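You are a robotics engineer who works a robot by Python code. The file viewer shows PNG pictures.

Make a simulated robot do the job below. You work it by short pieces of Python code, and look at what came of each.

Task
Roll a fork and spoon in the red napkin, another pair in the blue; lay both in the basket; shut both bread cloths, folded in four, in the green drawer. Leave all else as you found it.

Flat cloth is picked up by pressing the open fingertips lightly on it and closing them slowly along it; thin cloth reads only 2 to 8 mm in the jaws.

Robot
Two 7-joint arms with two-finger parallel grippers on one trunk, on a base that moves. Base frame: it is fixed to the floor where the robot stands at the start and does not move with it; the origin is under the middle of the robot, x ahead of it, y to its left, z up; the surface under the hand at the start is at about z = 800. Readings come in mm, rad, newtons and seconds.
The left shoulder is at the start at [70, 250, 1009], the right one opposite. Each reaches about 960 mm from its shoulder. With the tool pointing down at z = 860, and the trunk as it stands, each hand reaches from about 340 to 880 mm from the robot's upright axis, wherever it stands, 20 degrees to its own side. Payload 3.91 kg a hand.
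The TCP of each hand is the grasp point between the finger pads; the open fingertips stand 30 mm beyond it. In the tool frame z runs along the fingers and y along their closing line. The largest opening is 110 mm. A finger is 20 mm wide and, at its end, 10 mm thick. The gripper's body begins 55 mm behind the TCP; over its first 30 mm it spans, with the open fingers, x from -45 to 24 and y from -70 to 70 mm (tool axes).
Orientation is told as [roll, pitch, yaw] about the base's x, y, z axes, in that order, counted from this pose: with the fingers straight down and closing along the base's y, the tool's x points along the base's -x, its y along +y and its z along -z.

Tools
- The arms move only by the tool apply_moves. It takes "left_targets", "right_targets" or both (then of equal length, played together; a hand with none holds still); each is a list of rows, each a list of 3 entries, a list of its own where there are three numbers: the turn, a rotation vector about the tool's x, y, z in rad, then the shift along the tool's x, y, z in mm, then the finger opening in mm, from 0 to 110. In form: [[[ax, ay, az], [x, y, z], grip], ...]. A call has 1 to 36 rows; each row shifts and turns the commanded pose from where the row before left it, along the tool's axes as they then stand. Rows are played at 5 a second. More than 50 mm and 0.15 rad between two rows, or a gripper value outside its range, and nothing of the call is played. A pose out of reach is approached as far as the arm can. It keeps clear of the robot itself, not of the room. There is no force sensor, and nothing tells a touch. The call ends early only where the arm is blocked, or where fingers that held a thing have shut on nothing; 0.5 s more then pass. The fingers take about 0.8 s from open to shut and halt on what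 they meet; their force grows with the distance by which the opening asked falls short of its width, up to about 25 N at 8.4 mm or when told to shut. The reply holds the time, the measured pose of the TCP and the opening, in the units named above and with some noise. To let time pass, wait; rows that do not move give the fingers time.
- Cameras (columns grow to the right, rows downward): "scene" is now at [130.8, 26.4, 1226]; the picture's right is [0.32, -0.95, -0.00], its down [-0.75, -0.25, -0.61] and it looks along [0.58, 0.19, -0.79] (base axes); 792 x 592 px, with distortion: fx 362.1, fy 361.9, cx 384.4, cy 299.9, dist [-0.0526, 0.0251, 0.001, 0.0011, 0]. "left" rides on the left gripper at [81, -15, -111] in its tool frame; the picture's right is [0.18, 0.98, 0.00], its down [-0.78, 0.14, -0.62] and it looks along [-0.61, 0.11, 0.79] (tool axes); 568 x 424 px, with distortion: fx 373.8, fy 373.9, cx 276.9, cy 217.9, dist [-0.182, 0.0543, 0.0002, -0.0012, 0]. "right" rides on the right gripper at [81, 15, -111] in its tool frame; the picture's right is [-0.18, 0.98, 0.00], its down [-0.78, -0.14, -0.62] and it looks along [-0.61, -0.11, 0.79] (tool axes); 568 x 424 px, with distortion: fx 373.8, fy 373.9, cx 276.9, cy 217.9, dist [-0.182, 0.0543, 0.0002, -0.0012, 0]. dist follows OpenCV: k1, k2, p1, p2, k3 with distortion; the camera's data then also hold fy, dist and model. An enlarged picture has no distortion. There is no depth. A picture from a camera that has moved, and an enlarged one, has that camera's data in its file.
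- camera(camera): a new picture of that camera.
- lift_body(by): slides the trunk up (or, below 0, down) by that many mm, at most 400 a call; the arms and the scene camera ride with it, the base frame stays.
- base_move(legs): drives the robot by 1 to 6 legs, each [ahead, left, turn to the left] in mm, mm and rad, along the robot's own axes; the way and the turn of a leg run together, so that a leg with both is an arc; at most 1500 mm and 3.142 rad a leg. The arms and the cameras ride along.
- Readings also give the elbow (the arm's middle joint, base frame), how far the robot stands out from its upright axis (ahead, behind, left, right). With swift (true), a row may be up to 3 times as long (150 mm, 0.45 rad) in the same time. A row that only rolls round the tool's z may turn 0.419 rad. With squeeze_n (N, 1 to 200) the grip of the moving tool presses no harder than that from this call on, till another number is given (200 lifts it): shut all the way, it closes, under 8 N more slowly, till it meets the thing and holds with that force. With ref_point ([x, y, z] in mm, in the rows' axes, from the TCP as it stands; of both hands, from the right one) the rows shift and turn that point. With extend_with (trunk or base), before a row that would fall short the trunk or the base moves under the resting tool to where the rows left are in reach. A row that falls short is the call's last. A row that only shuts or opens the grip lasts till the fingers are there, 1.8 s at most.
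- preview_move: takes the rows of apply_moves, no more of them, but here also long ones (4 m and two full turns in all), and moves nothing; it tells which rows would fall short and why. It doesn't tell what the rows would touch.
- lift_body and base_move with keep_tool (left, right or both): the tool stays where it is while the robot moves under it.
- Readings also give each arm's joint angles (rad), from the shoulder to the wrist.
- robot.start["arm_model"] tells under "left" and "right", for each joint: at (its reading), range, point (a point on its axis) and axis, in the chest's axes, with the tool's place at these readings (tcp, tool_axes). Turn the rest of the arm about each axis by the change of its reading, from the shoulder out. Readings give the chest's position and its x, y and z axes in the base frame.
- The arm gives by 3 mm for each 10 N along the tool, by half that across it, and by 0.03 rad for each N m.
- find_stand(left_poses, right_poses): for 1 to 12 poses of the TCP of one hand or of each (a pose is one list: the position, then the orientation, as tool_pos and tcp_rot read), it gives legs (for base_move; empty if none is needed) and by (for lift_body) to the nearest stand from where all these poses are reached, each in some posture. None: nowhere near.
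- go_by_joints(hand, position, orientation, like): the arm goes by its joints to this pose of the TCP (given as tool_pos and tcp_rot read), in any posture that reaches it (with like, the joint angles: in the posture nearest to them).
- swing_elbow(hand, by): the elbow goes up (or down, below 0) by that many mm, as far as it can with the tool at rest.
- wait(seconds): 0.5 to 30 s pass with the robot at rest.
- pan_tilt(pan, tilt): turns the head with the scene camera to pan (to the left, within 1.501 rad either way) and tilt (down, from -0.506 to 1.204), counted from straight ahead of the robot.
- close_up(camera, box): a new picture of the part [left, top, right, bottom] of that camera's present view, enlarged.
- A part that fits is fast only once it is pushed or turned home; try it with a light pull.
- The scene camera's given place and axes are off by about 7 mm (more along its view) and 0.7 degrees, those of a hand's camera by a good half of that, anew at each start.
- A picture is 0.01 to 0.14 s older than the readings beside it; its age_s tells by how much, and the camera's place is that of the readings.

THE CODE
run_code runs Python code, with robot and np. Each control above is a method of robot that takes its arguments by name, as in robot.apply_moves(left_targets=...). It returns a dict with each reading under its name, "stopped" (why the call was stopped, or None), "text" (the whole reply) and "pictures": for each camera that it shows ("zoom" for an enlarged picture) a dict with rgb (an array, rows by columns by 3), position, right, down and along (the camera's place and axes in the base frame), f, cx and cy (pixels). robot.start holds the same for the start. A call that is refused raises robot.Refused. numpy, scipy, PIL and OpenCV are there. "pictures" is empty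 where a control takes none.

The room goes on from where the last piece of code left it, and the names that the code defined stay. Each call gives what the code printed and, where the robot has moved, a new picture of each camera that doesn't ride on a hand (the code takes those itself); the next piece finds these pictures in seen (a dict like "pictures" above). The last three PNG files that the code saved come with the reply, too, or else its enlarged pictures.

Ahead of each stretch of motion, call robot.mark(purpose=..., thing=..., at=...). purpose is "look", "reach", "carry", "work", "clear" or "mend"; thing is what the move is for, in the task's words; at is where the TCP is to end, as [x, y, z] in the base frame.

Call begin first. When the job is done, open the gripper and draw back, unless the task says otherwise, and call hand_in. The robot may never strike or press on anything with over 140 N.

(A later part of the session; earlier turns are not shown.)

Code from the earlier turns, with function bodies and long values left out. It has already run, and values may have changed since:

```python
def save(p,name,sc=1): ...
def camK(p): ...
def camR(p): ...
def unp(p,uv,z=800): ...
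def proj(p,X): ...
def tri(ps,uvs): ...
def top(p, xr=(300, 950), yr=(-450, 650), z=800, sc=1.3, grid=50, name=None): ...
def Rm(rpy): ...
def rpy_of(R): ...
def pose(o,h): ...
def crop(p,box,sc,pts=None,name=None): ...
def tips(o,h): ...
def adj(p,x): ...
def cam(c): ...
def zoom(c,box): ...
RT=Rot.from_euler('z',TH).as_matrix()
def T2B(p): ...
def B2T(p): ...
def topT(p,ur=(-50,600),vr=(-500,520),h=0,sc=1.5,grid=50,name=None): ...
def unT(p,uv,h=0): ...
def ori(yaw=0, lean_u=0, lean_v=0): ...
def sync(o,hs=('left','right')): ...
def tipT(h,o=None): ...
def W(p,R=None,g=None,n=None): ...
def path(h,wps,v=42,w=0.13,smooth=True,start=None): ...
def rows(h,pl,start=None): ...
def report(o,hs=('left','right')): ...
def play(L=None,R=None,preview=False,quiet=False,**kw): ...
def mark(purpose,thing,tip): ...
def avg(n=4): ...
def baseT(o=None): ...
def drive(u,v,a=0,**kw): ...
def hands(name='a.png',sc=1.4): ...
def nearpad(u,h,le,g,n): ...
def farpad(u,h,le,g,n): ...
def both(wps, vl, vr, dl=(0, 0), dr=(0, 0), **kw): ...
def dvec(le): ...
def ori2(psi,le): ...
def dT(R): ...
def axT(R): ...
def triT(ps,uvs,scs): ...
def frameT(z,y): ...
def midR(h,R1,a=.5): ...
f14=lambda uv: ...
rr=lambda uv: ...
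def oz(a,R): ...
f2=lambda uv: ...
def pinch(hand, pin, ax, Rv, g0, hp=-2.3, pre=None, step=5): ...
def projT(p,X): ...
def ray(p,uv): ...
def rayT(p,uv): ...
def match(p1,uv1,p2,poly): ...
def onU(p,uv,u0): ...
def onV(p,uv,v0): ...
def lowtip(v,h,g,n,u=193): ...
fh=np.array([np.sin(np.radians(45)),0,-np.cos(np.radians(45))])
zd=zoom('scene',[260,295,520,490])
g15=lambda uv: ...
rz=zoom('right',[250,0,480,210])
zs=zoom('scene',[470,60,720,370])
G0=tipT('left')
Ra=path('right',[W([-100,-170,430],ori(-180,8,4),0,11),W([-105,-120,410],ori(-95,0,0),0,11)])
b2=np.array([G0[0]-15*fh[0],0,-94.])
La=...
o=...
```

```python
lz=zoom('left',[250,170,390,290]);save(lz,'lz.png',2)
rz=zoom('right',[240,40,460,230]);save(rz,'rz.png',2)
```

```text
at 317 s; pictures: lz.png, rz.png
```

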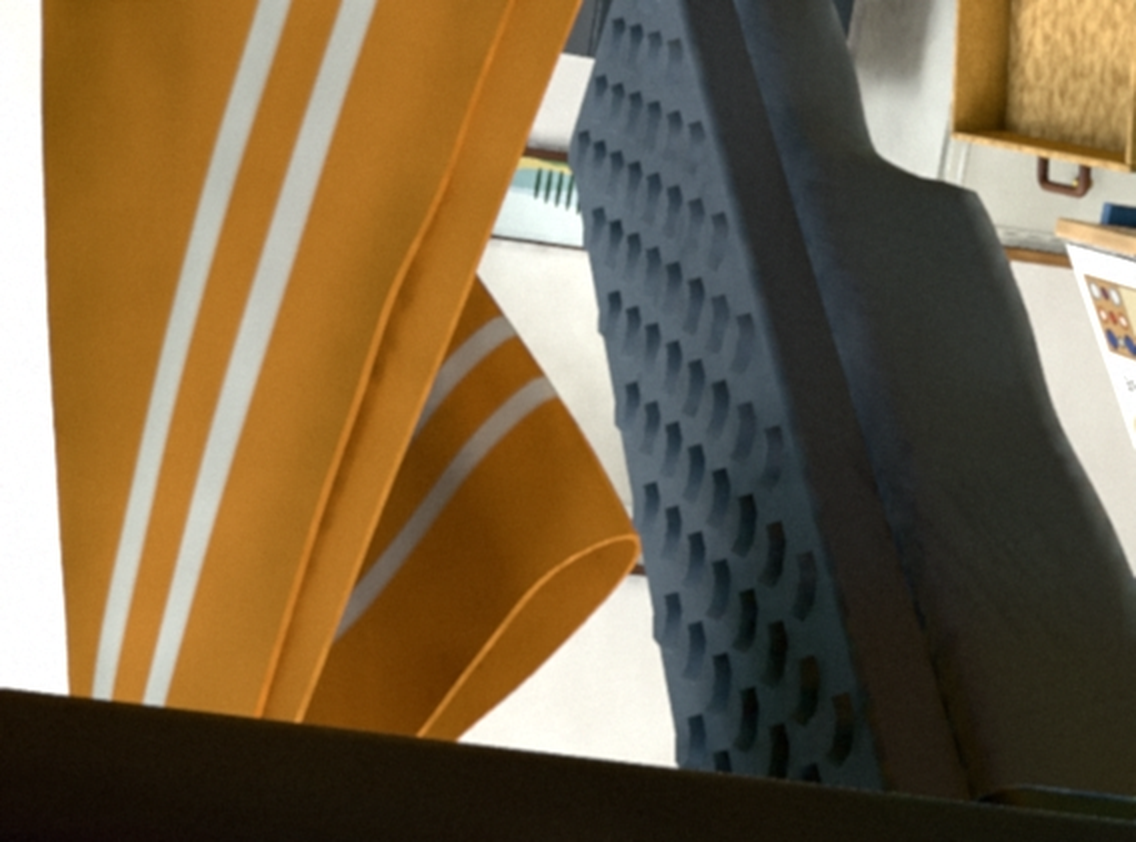

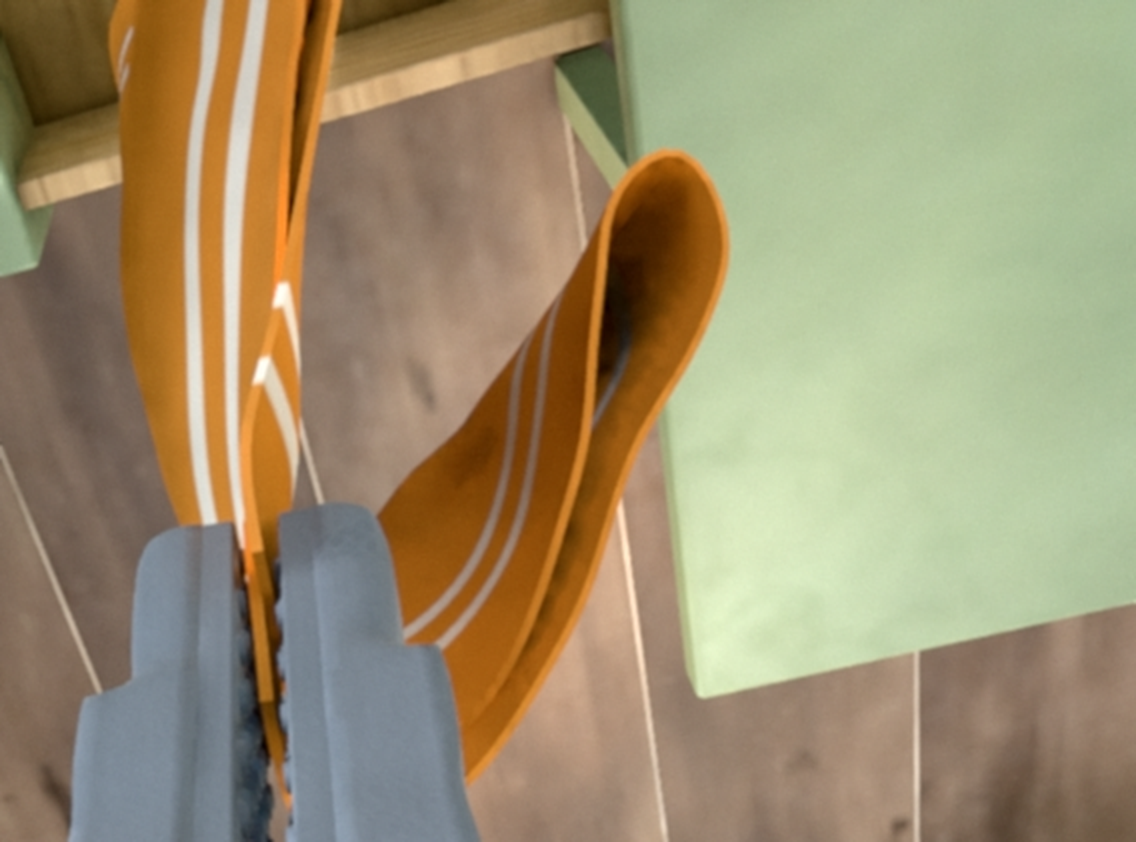

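```python
print('K',triT([lz,rz],[(636,540),(672,153)],[2,2]))
print('s1',triT([lz,rz],[(547,385),(557,300)],[2,2]),'s2',triT([lz,rz],[(505,325),(527,340)],[2,2]))
inner=np.array([(672,153),(635,168),(607,215),(598,320),(590,410),(570,510),(530,630),(480,710)])/2
for uv in [(600,545),(540,580),(480,655),(425,732)]: print('inner edge',uv,match(lz,f2(uv),rz,inner))
outer=np.array([(672,153),(705,175),(727,240),(705,325),(650,425),(600,550),(540,680),(480,770)])/2
for uv in [(610,595),(540,665),(465,738)]: print('outer edge',uv,match(lz,f2(uv),rz,outer))
print('long edge',[match(lz,f2(uv),rz,np.array([(335,10),(318,150),(300,280),(298,400)])/2) for uv in [(560,50),(470,290),(380,490),(305,715)]])
```

```text
K (array([ -42.4, -117.6,  317.7]), array([0.3, 0.3]))
s1 (array([ -57. , -141.7,  299.4]), array([3.1, 3.1])) s2 (array([ -62.8, -150.5,  291.9]), array([2.5, 2.5]))
inner edge (600, 545) [([-47.0, -118.0, 319.0], 0.5)]
inner edge (540, 580) [([-54.0, -122.0, 327.0], 0.5)]
inner edge (480, 655) [([-60.0, -131.0, 342.0], 0.5)]
inner edge (425, 732) [([-65.0, -138.0, 357.0], 0.5)]
outer edge (610, 595) [([-45.0, -115.0, 326.0], 3.8), ([-40.0, -133.0, 330.0], 0.2)]
outer edge (540, 665) [([-48.0, -138.0, 344.0], 0.6)]
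outer edge (465, 738) [([-58.0, -141.0, 358.0], 0.0)]
long edge [[], [], [([-86.0, -90.0, 310.0], 0.4)], [([-91.0, -95.0, 344.0], 0.1)]]
at 317 s; pictures: none, as the robot has not moved
```

```python
K=np.array([-42.4,-117.6,317.7]);dc=np.array([-.36,-.72,-.58]);de=np.array([-.36,-.52,.77])
G=K+14*de+23*dc;f=.98*dc+.2*de;f/=np.linalg.norm(f);Rg=frameT(f,[.87,-.49,.07])
L=path('left',[W([-45,-10,330],midR('left',Rg,.7),40,5),W(G-55*f,Rg,36,3),W(G,Rg,34,3)])
o=play(L,None,preview=True)
if 'every row' in o['text']:
    mark('reach','orange bread cloth',G)
    o=play(L,None)
    l,r=hands('h.png')
```

```text
11 rows {'left': (np.float64(39.3), np.float64(0.074))} every row is in reach
left tip [ -57.2 -141.8  315.9] err [-1.5 -0.4  0.8] rerr [ 0.    -0.002  0.003] w 35.8 q [1.45, 0.35, -1.31, 1.61, 2.35, -1.03, -1.06]
t 320.0 stopped None
at 320 s; pictures: scene, h.png
```

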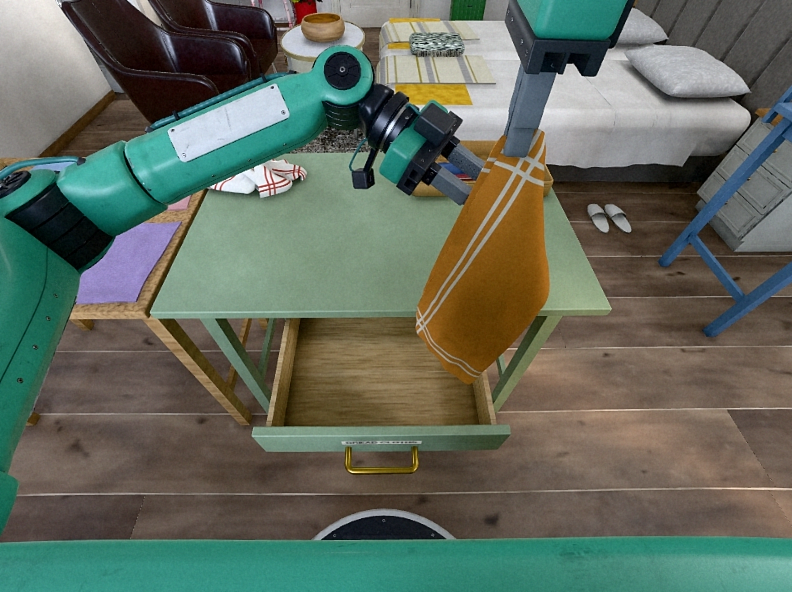

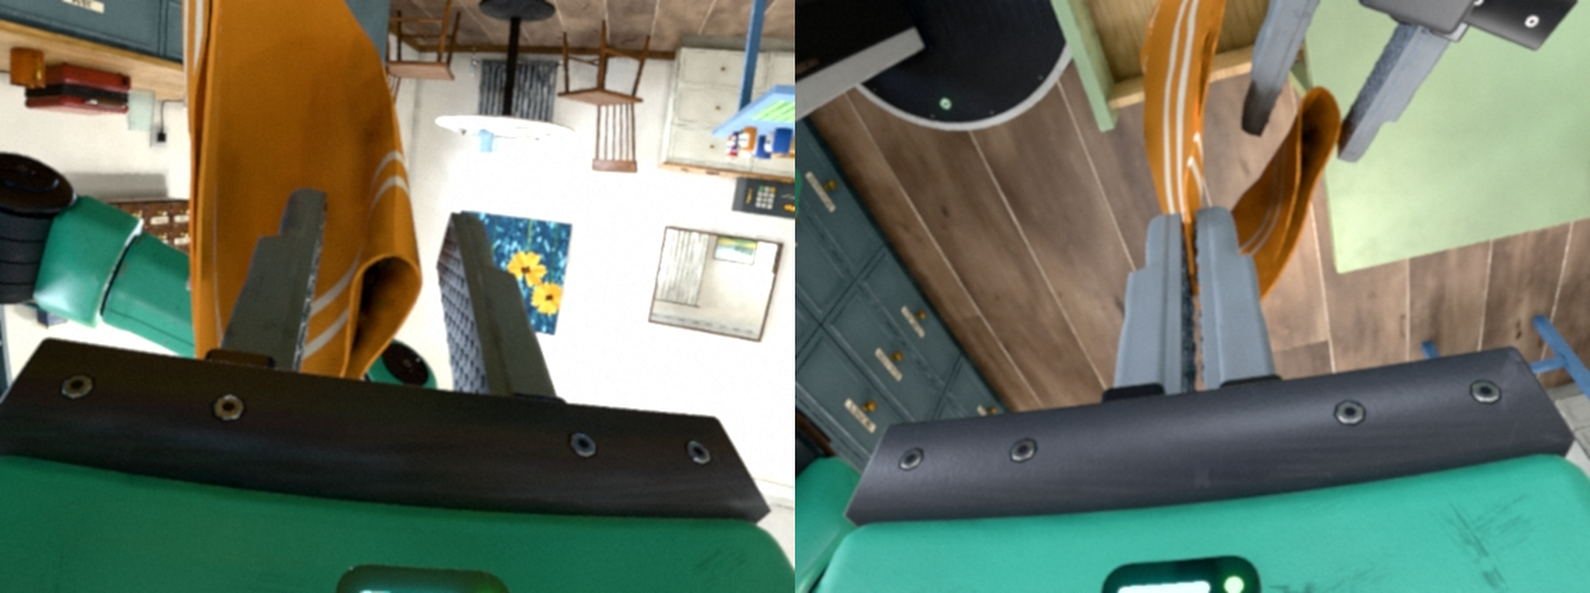

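```python
print([ (j['range']) for j in robot.start['arm_model']['right']['joints']] if 'joints' in robot.start['arm_model']['right'] else robot.start['arm_model']['right'])
def oN(lv=0): return ori(0,8,lv)
def oF(lv=0): return ori(-180,-8,lv)
L0=path('left',[W(None,None,0,1)])
L=path('left',[W([-30,-90,325],midR('left',oF(),.4),0,5),W([-38,20,350],oF(),0,8)],start=L0[-1])
R=path('right',[W([-140,-85,390],midR('right',oN(),.4),0,5),W([-178,20,350],oN(),0,8)])
print([round(np.linalg.norm(a[0]+30*a[1][:,2]-b[0]-30*b[1][:,2])) for a,b in zip(L,R)])
def two(wp,sL=None,sR=None,uf=-38,un=-178):
    return (path('left',[W([uf,v,h],oF(lv),g,n) for v,h,lv,g,n in wp],start=sL),path('right',[W([un,v,h],oN(lv),g,n) for v,h,lv,g,n in wp],start=sR))
L2,R2=two([(35,275,0,0,3),(-15,243,0,0,3),(-95,160,0,0,4),(-172,50,0,0,4),(-110,45,-8,0,3),(-40,-20,-15,0,3),(-8,-98,-20,0,3)],L[-1],R[-1])
o=play(L+L2,R+R2,preview=True)
```

```text
{'at': [1.79228, 0.50527, -1.57045, 1.43484, -1.39277, 1.69925, -2.20557], 'range': [[-1.15192, 2.96706], [-0.40143, 2.56563], [-2.56563, 2.56563], [0.03491, 2.51327], [-2.86234, 2.86234], [-2.00713, 2.00713], [-3.00197, 3.00197]], 'point': [[66.0, -175.1, 0.5], [66.0, -250.7, 0.4], [168.3, -308.8, 23.8], [416.6, -426.9, 80.7], [501.2, -344.0, 100.2], [647.9, -142.4, 134.1], [648.2, -142.2, 79.1]], 'axis': [[0.0, -1.0, -0.0007], [0.2235, 0.0007, -0.9747], [0.8529, -0.4841, 0.1953], [-0.2237, -0.001, 0.9747], [0.5829, 0.8013, 0.1346], [-0.8084, 0.5886, -0.0032], [0.0065, 0.0034, -1.0]], 'slides': [False, False, False, False, False, False, False], 'tcp': [649.1, -141.7, -55.9], 'tool_axes': [[-1.0, -0.0054, -0.0065], [-0.0054, 1.0, 0.0034], [0.0065, 0.0034, -1.0]]}
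[112, 116, 121, 125, 128, 129, 131, 133, 135, 137, 138, 139, 140]
36 rows {'left': (np.float64(43.5), np.float64(0.112)), 'right': (np.float64(43.5), np.float64(0.133))} every row is in reach
at 320 s; pictures: scene
```

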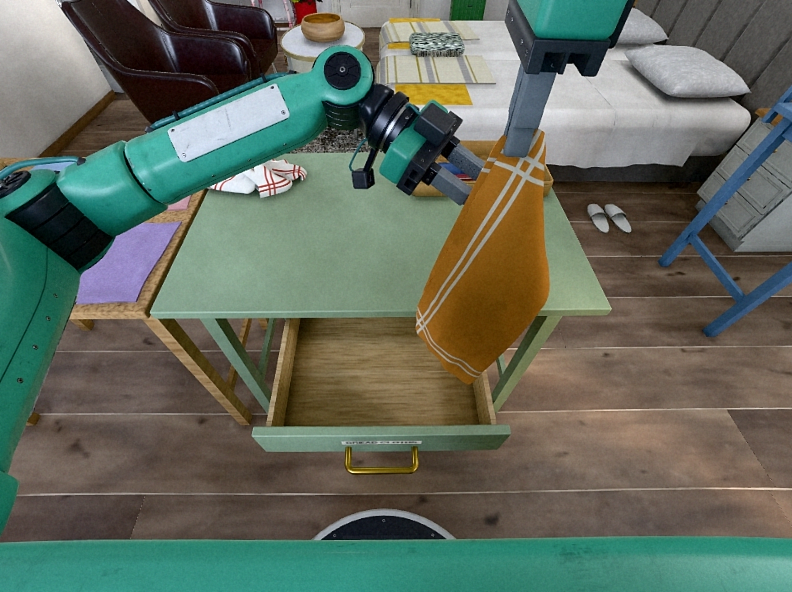

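```python
o=play(L0,None)
mark('work','orange bread cloth',[-38,20,350])
o=play(L,R)
s=cam('scene');save(s,'s.png',1.5)
l,r=hands('h.png')
```

```text
left tip [ -57.  -142.2  316.1] err [-1.3 -0.8  1. ] rerr [ 0.001 -0.     0.002] w 2.6 q [1.46, 0.35, -1.31, 1.61, 2.35, -1.03, -1.06]
t 320.8 stopped None
left tip [-40.2  21.  350.2] err [-2.2  1.   0.2] rerr [-0.002  0.002 -0.   ] w 2.6 q [1.9, 0.34, -1.48, 1.61, 2.03, -1.79, -1.8]
right tip [-178.1   18.8  349.7] err [-0.1 -1.2 -0.3] rerr [-0.002 -0.003 -0.   ] w 3.2 q [1.94, 0.27, -1.32, 2.06, -1.23, 1.74, -1.31]
t 323.9 stopped None
at 325 s; pictures: scene, s.png, h.png
```

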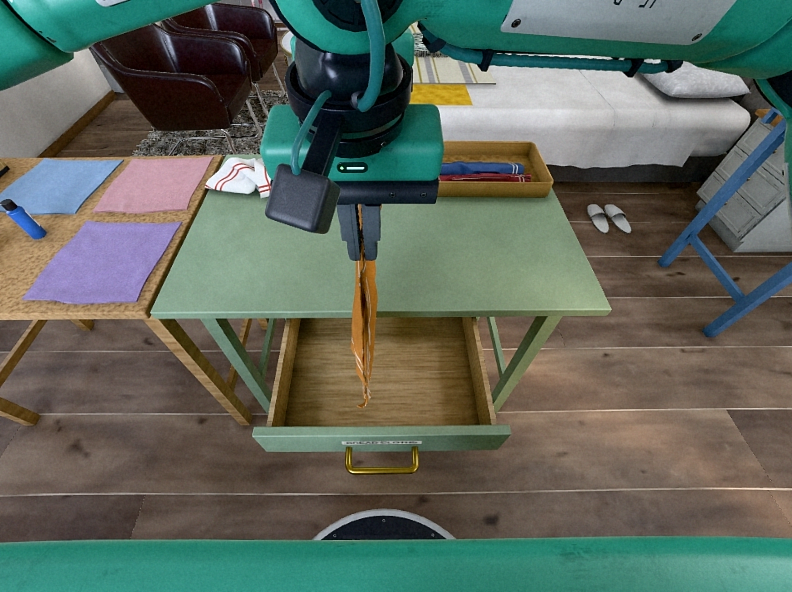

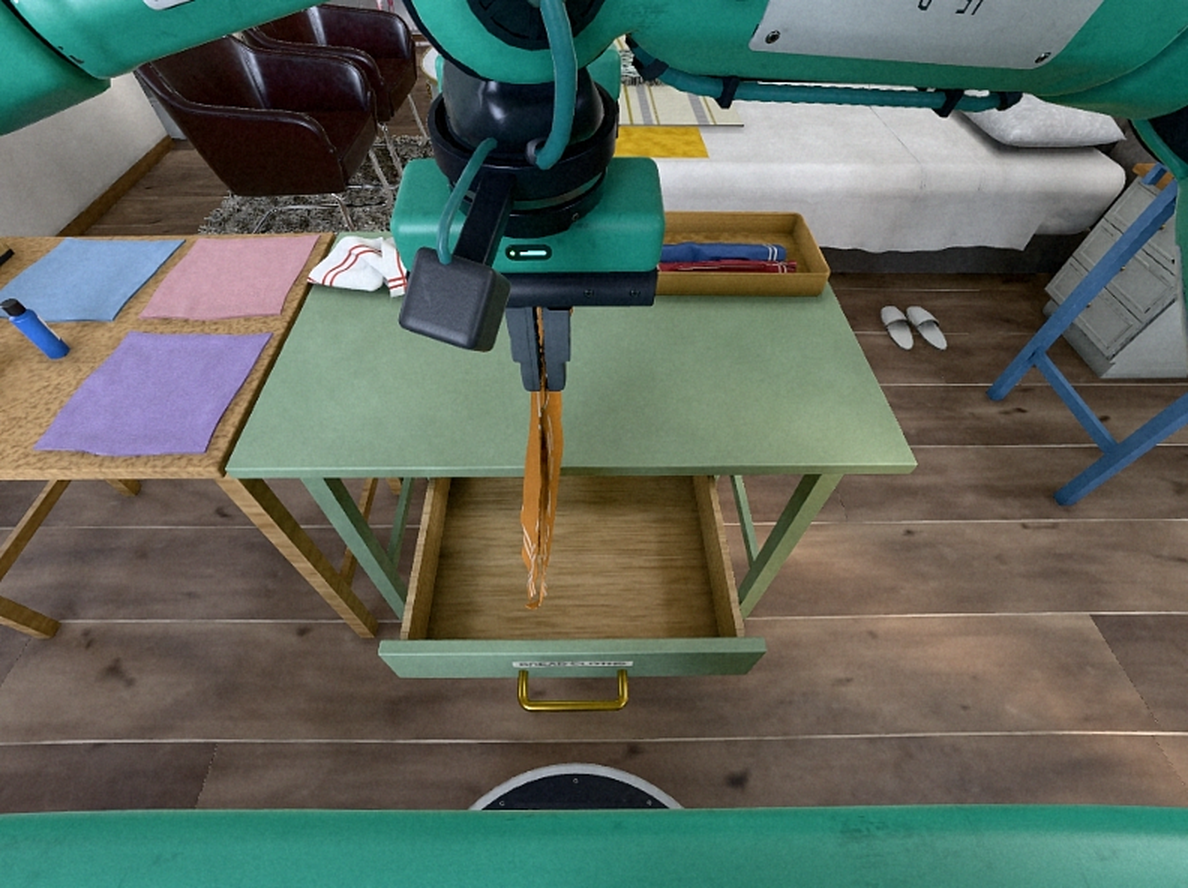

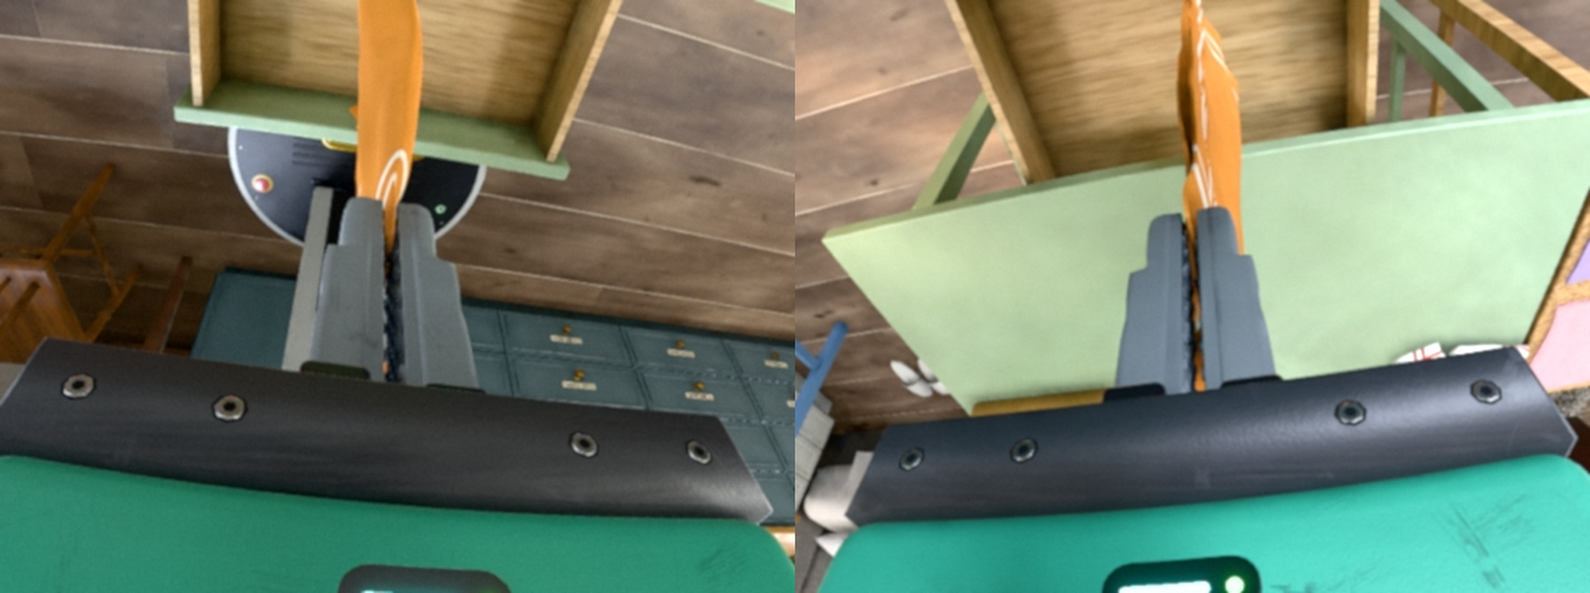

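```python
zs=zoom('scene',[320,350,410,418]);save(zs,'zs.png',1.5)
lz=zoom('left',[200,20,350,132]);save(lz,'lz.png',2)
print(triT([s,l],[(527,607),(350,110)],[1.5,1.4]))
print('front wall inner, left cam',[unT(l,f14(uv),-36).round(1).tolist() for uv in [(203,106),(548,158)]],[unT(l,f14(uv),-113).round(1).tolist() for uv in [(222,80),(533,125)]])
```

```text
(array([-181. ,   46.1,  -19.3]), array([6.8, 6.8]))
front wall inner, left cam [[-207.8, 193.6, -36.0], [-200.6, -183.0, -36.0]] [[-210.8, 193.6, -113.0], [-199.8, -180.6, -113.0]]
at 326 s; pictures: zs.png, lz.png
```

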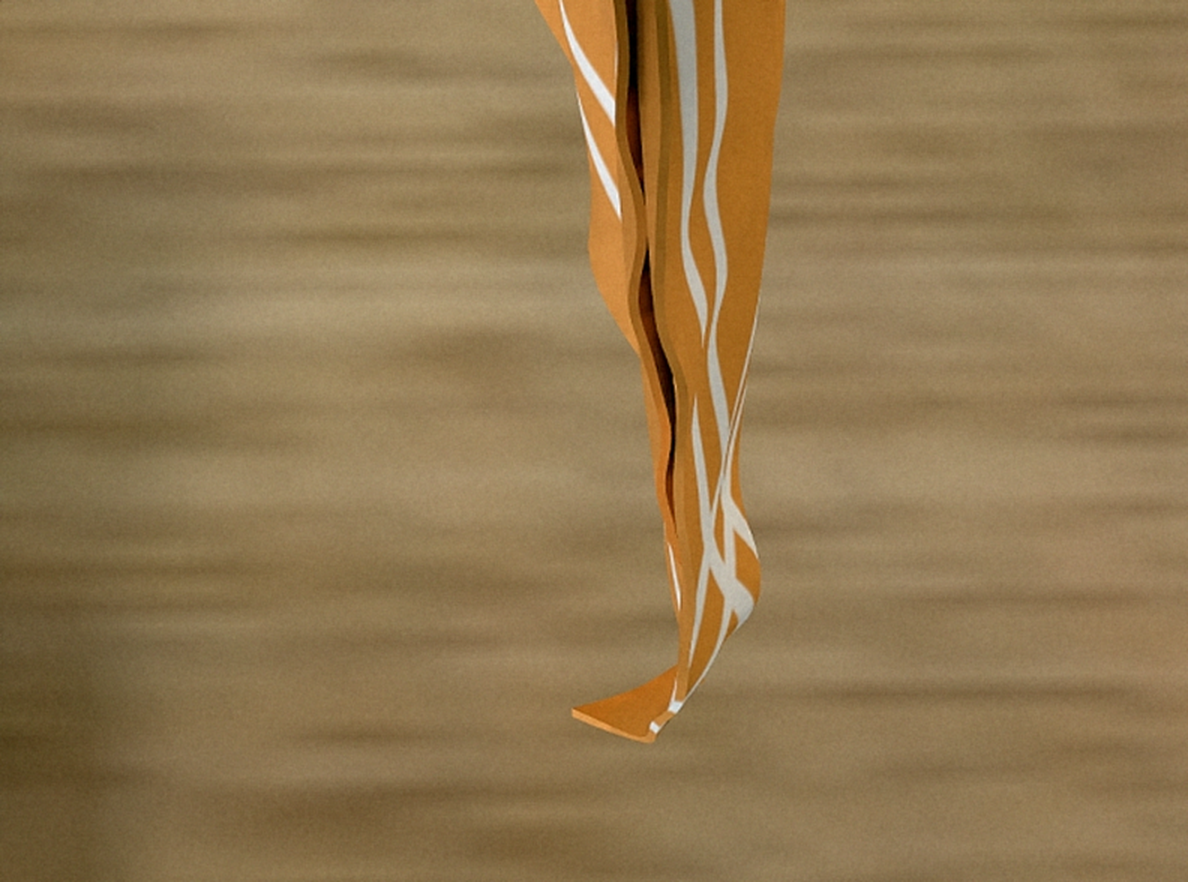

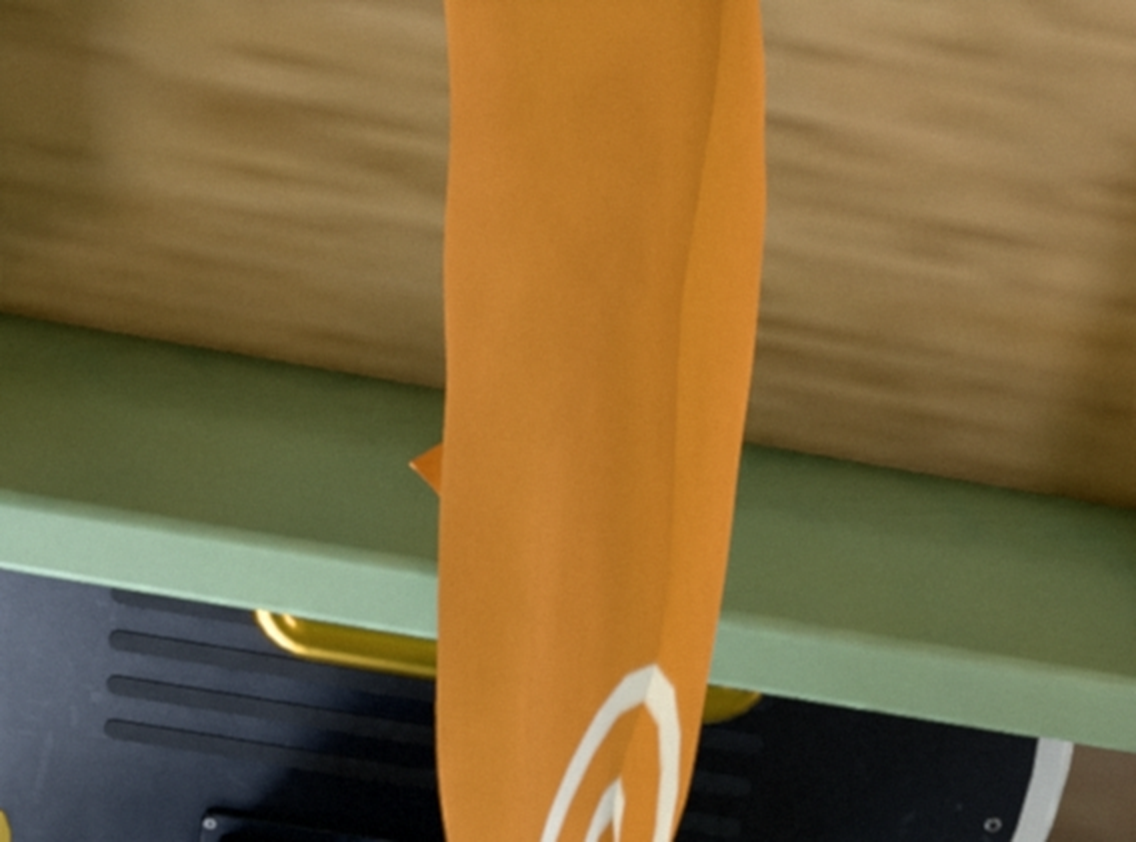

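```python
L,R=two([(32,278,0,0,3),(-15,243,0,0,3),(-95,160,0,0,5),(-168,52,0,0,5)],uf=-36,un=-177)
o=play(L,R,preview=True)
if 'every row' in o['text']:
    mark('work','orange bread cloth',[-36,-168,52])
    o=play(L,R)
    zs=zoom('scene',[290,290,550,485]);save(zs,'zs.png',1.5)
    l,r=hands('h.png')
```

```text
16 rows {'left': (np.float64(29.8), np.float64(0.0)), 'right': (np.float64(29.8), np.float64(0.0))} every row is in reach
left tip [ -37.8 -168.7   51.4] err [-1.8 -0.7 -0.6] rerr [-0.     0.003  0.004] w 2.6 q [1.5, -0.11, -1.75, 1.27, 1.7, -1.41, -1.77]
right tip [-177.5 -170.6   52.5] err [-0.5 -2.6  0.5] rerr [ 0.002 -0.003 -0.003] w 3.2 q [1.46, 0.84, -1.82, 2.44, -2.02, 1.43, -1.49]
t 329.3 stopped None
at 330 s; pictures: scene, zs.png, h.png
```

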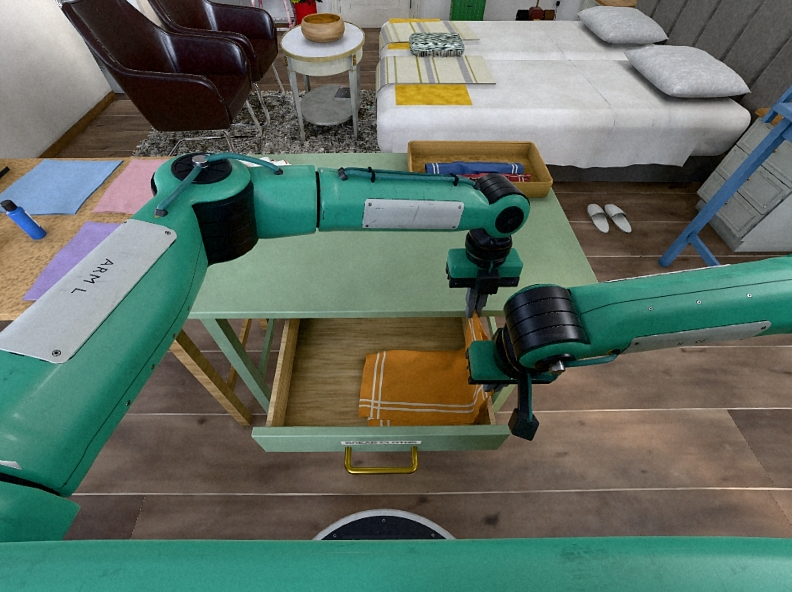

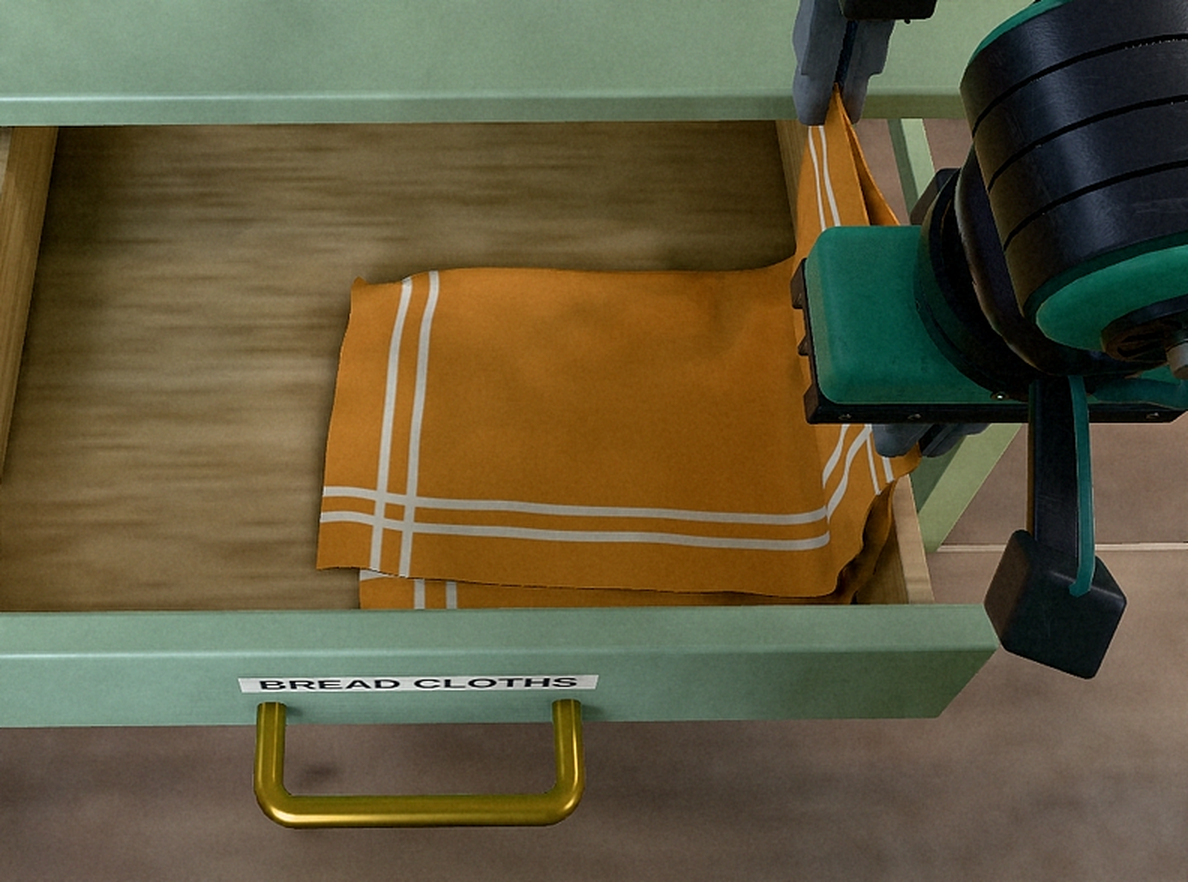

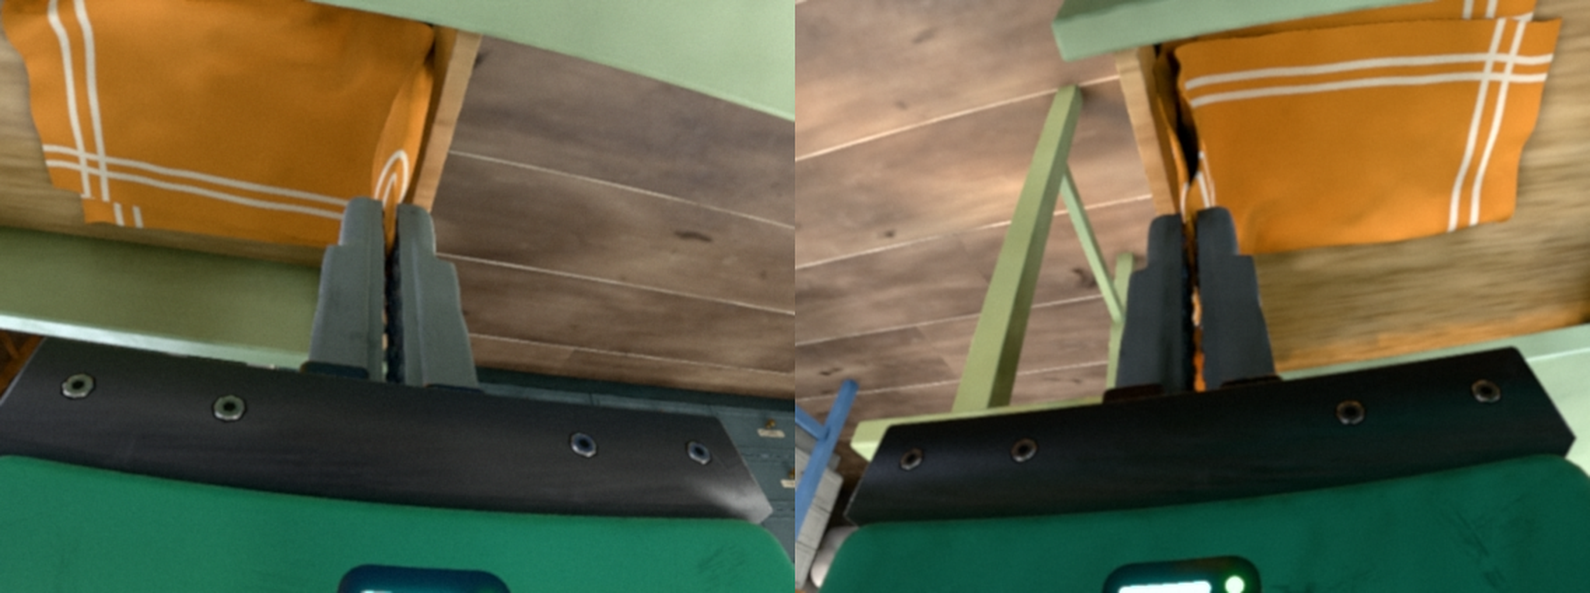

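```python
HF=-111
print('scene',[unT(zs,g15(uv),HF+3).round(1).tolist() for uv in [(352,280),(335,400),(317,568),(360,600),(600,270),(830,595)]])
print('right',[unT(r,f14(rr(uv)),HF+3).round(1).tolist() for uv in [(1513,216),(1560,18),(1536,0),(1300,250),(1180,42)]])
print('left',[unT(l,f14(uv),HF+3).round(1).tolist() for uv in [(54,187),(85,222),(8,20),(432,30)]])
print('tri',triT([zs,r],[(317,568),rr((1560,18))],[1.5,1.4]),triT([l,r],[(54,187),rr((1560,18))],[1.4,1.4]))
```

```text
scene [[-27.2, 33.8, -108.0], [-91.4, 39.9, -108.0], [-171.3, 45.0, -108.0], [-185.4, 25.8, -108.0], [-22.0, -89.0, -108.0], [-183.9, -177.9, -108.0]]
right [[-27.5, 48.3, -108.0], [-169.4, 43.2, -108.0], [-180.9, 26.1, -108.0], [-24.0, -112.9, -108.0], [-184.7, -171.0, -108.0]]
left [[-163.4, 43.6, -108.0], [-191.4, 26.8, -108.0], [-51.2, 43.9, -108.0], [-24.6, -187.9, -108.0]]
tri (array([-169.1,   45.3, -111.1]), array([0.9, 0.9])) (array([-167.4,   47.1, -113.2]), array([0.1, 0.1]))
at 330 s; pictures: none, as the robot has not moved
```

```python
def body(h,tip,R):
    M=RT.T@R;tip=np.array(tip,float);sy=-15 if h=='left' else 15
    d={'lens':[81,sy,-141]}
    for sx in (24,-24):
        for y in (70,-70): d['rail%+d%+d'%(sx,y)]=[sx,y,-85]
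    d['box']=[-48,0,-85]
    return {k:(tip+M@np.array(v)).round(0).tolist() for k,v in d.items()}
for lv in (-15,-22):
    print(lv,body('left',[-37,17,-98],oF(lv)));print(lv,body('right',[-177,17,-98],oN(lv)))
```

```text
-15 {'lens': [62.0, 68.0, 22.0], 'rail+24+70': [1.0, -29.0, -2.0], 'rail+24-70': [-4.0, 107.0, -38.0], 'rail-24+70': [-47.0, -29.0, 5.0], 'rail-24-70': [-52.0, 107.0, -31.0], 'box': [-73.0, 39.0, -10.0]}
-15 {'lens': [-276.0, 68.0, 22.0], 'rail+24+70': [-210.0, 107.0, -38.0], 'rail+24-70': [-215.0, -29.0, -2.0], 'rail-24+70': [-162.0, 107.0, -31.0], 'rail-24-70': [-167.0, -29.0, 5.0], 'box': [-141.0, 39.0, -10.0]}
-22 {'lens': [61.0, 84.0, 15.0], 'rail+24+70': [1.0, -16.0, 3.0], 'rail+24-70': [-6.0, 114.0, -49.0], 'rail-24+70': [-46.0, -16.0, 9.0], 'rail-24-70': [-53.0, 114.0, -43.0], 'box': [-74.0, 49.0, -13.0]}
-22 {'lens': [-275.0, 84.0, 15.0], 'rail+24+70': [-208.0, 114.0, -49.0], 'rail+24-70': [-215.0, -16.0, 3.0], 'rail-24+70': [-161.0, 114.0, -43.0], 'rail-24-70': [-168.0, -16.0, 9.0], 'box': [-140.0, 49.0, -13.0]}
at 330 s; pictures: none, as the robot has not moved
```

```python
L,R=two([(-105,46,-4,0,3),(-45,14,-8,0,3),(-4,-40,-11,0,3),(17,-90,-12,0,3)],uf=-37,un=-175)
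o=play(L,R,preview=True)
if 'every row' in o['text']:
    mark('work','orange bread cloth',[-37,17,-90])
    o=play(L,R)
    zs=zoom('scene',[290,290,550,485]);save(zs,'zs.png',1.5)
    l,r=hands('h.png')
```

```text
12 rows {'left': (np.float64(24.4), np.float64(0.023)), 'right': (np.float64(24.4), np.float64(0.023))} every row is in reach
left tip [-37.9  16.1 -89.6] err [-0.9 -0.9  0.4] rerr [ 0.005  0.002 -0.001] w 2.6 q [1.29, 0.39, -1.83, 1.59, 1.5, -1.07, -1.93]
right tip [-174.4   15.9  -90.1] err [ 0.6 -1.1 -0.1] rerr [ 0.004 -0.003  0.   ] w 3.2 q [1.24, 0.12, -1.95, 1.89, -2.1, 1.54, -1.23]
t 333.3 stopped None
at 333 s; pictures: scene, zs.png, h.png
```

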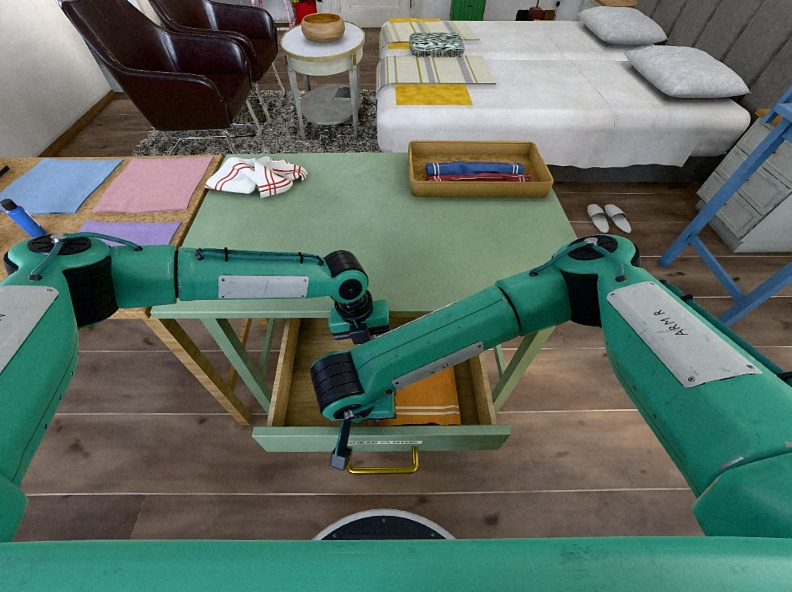

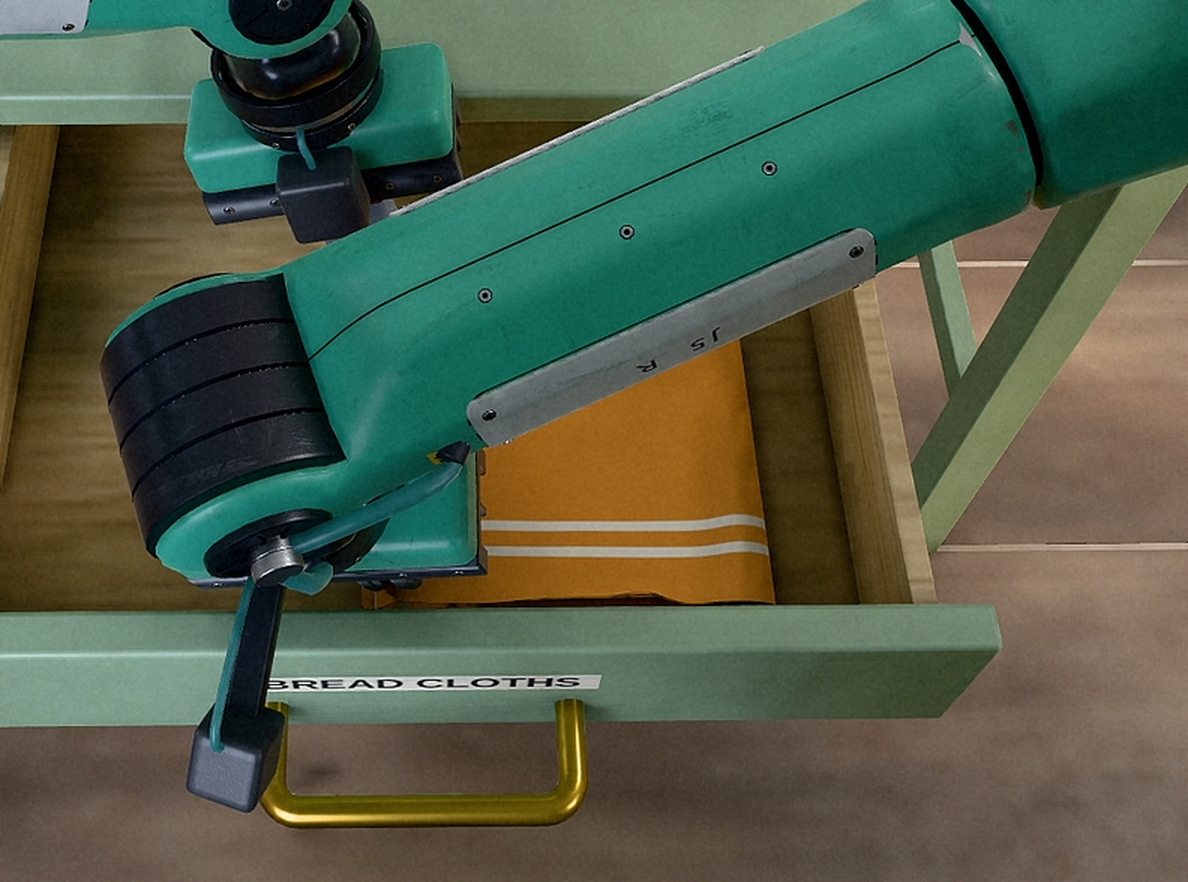

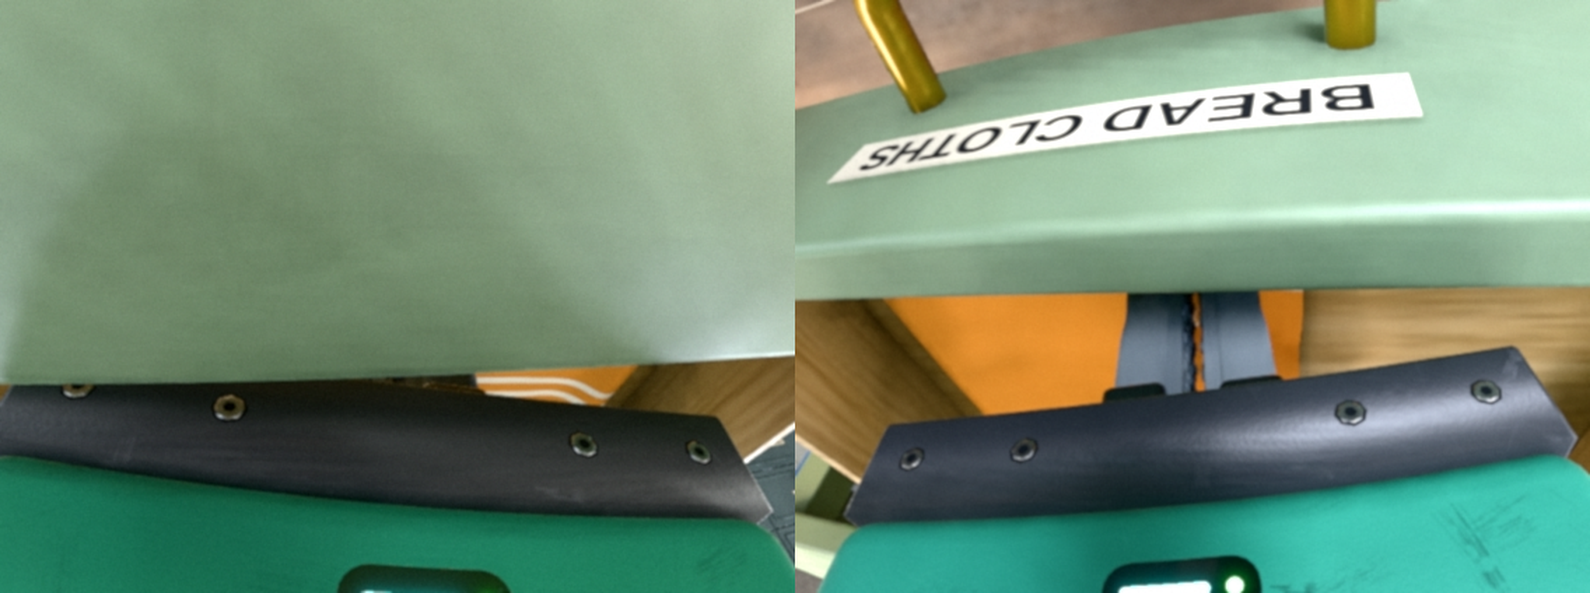

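```python
L,R=two([(32,-90,-10,32,3),(36,-86,-8,34,2),(38,-10,-4,34,2)],uf=-37,un=-175)
L+=path('left',[W([-20,130,120],ori(-150,0,0),36,5)],start=L[-1])
R+=path('right',[W([-150,-130,170],ori(-25,5,0),36,6)],start=R[-1])
o=play(L,R,preview=True)
if 'every row' in o['text']:
    mark('clear','orange bread cloth',[-20,130,120])
    o=play(L,R)
    zs=zoom('scene',[290,290,550,485]);save(zs,'zs.png',1.5)
    l,r=hands('h.png')
```

```text
13 rows {'left': (np.float64(43.3), np.float64(0.108)), 'right': (np.float64(43.3), np.float64(0.074))} every row is in reach
left tip [-20.8 129.3 120. ] err [-0.8 -0.7  0. ] rerr [ 0.002  0.001 -0.002] w 34.6 q [1.69, 0.63, -1.78, 1.9, 1.61, -1.41, -1.35]
right tip [-150.  -131.7  170.4] err [ 0.  -1.7  0.4] rerr [ 0.002 -0.002  0.002] w 35.2 q [1.57, 0.73, -1.5, 2.34, -1.61, 1.63, -1.1]
t 336.5 stopped None
at 337 s; pictures: scene, zs.png, h.png
```

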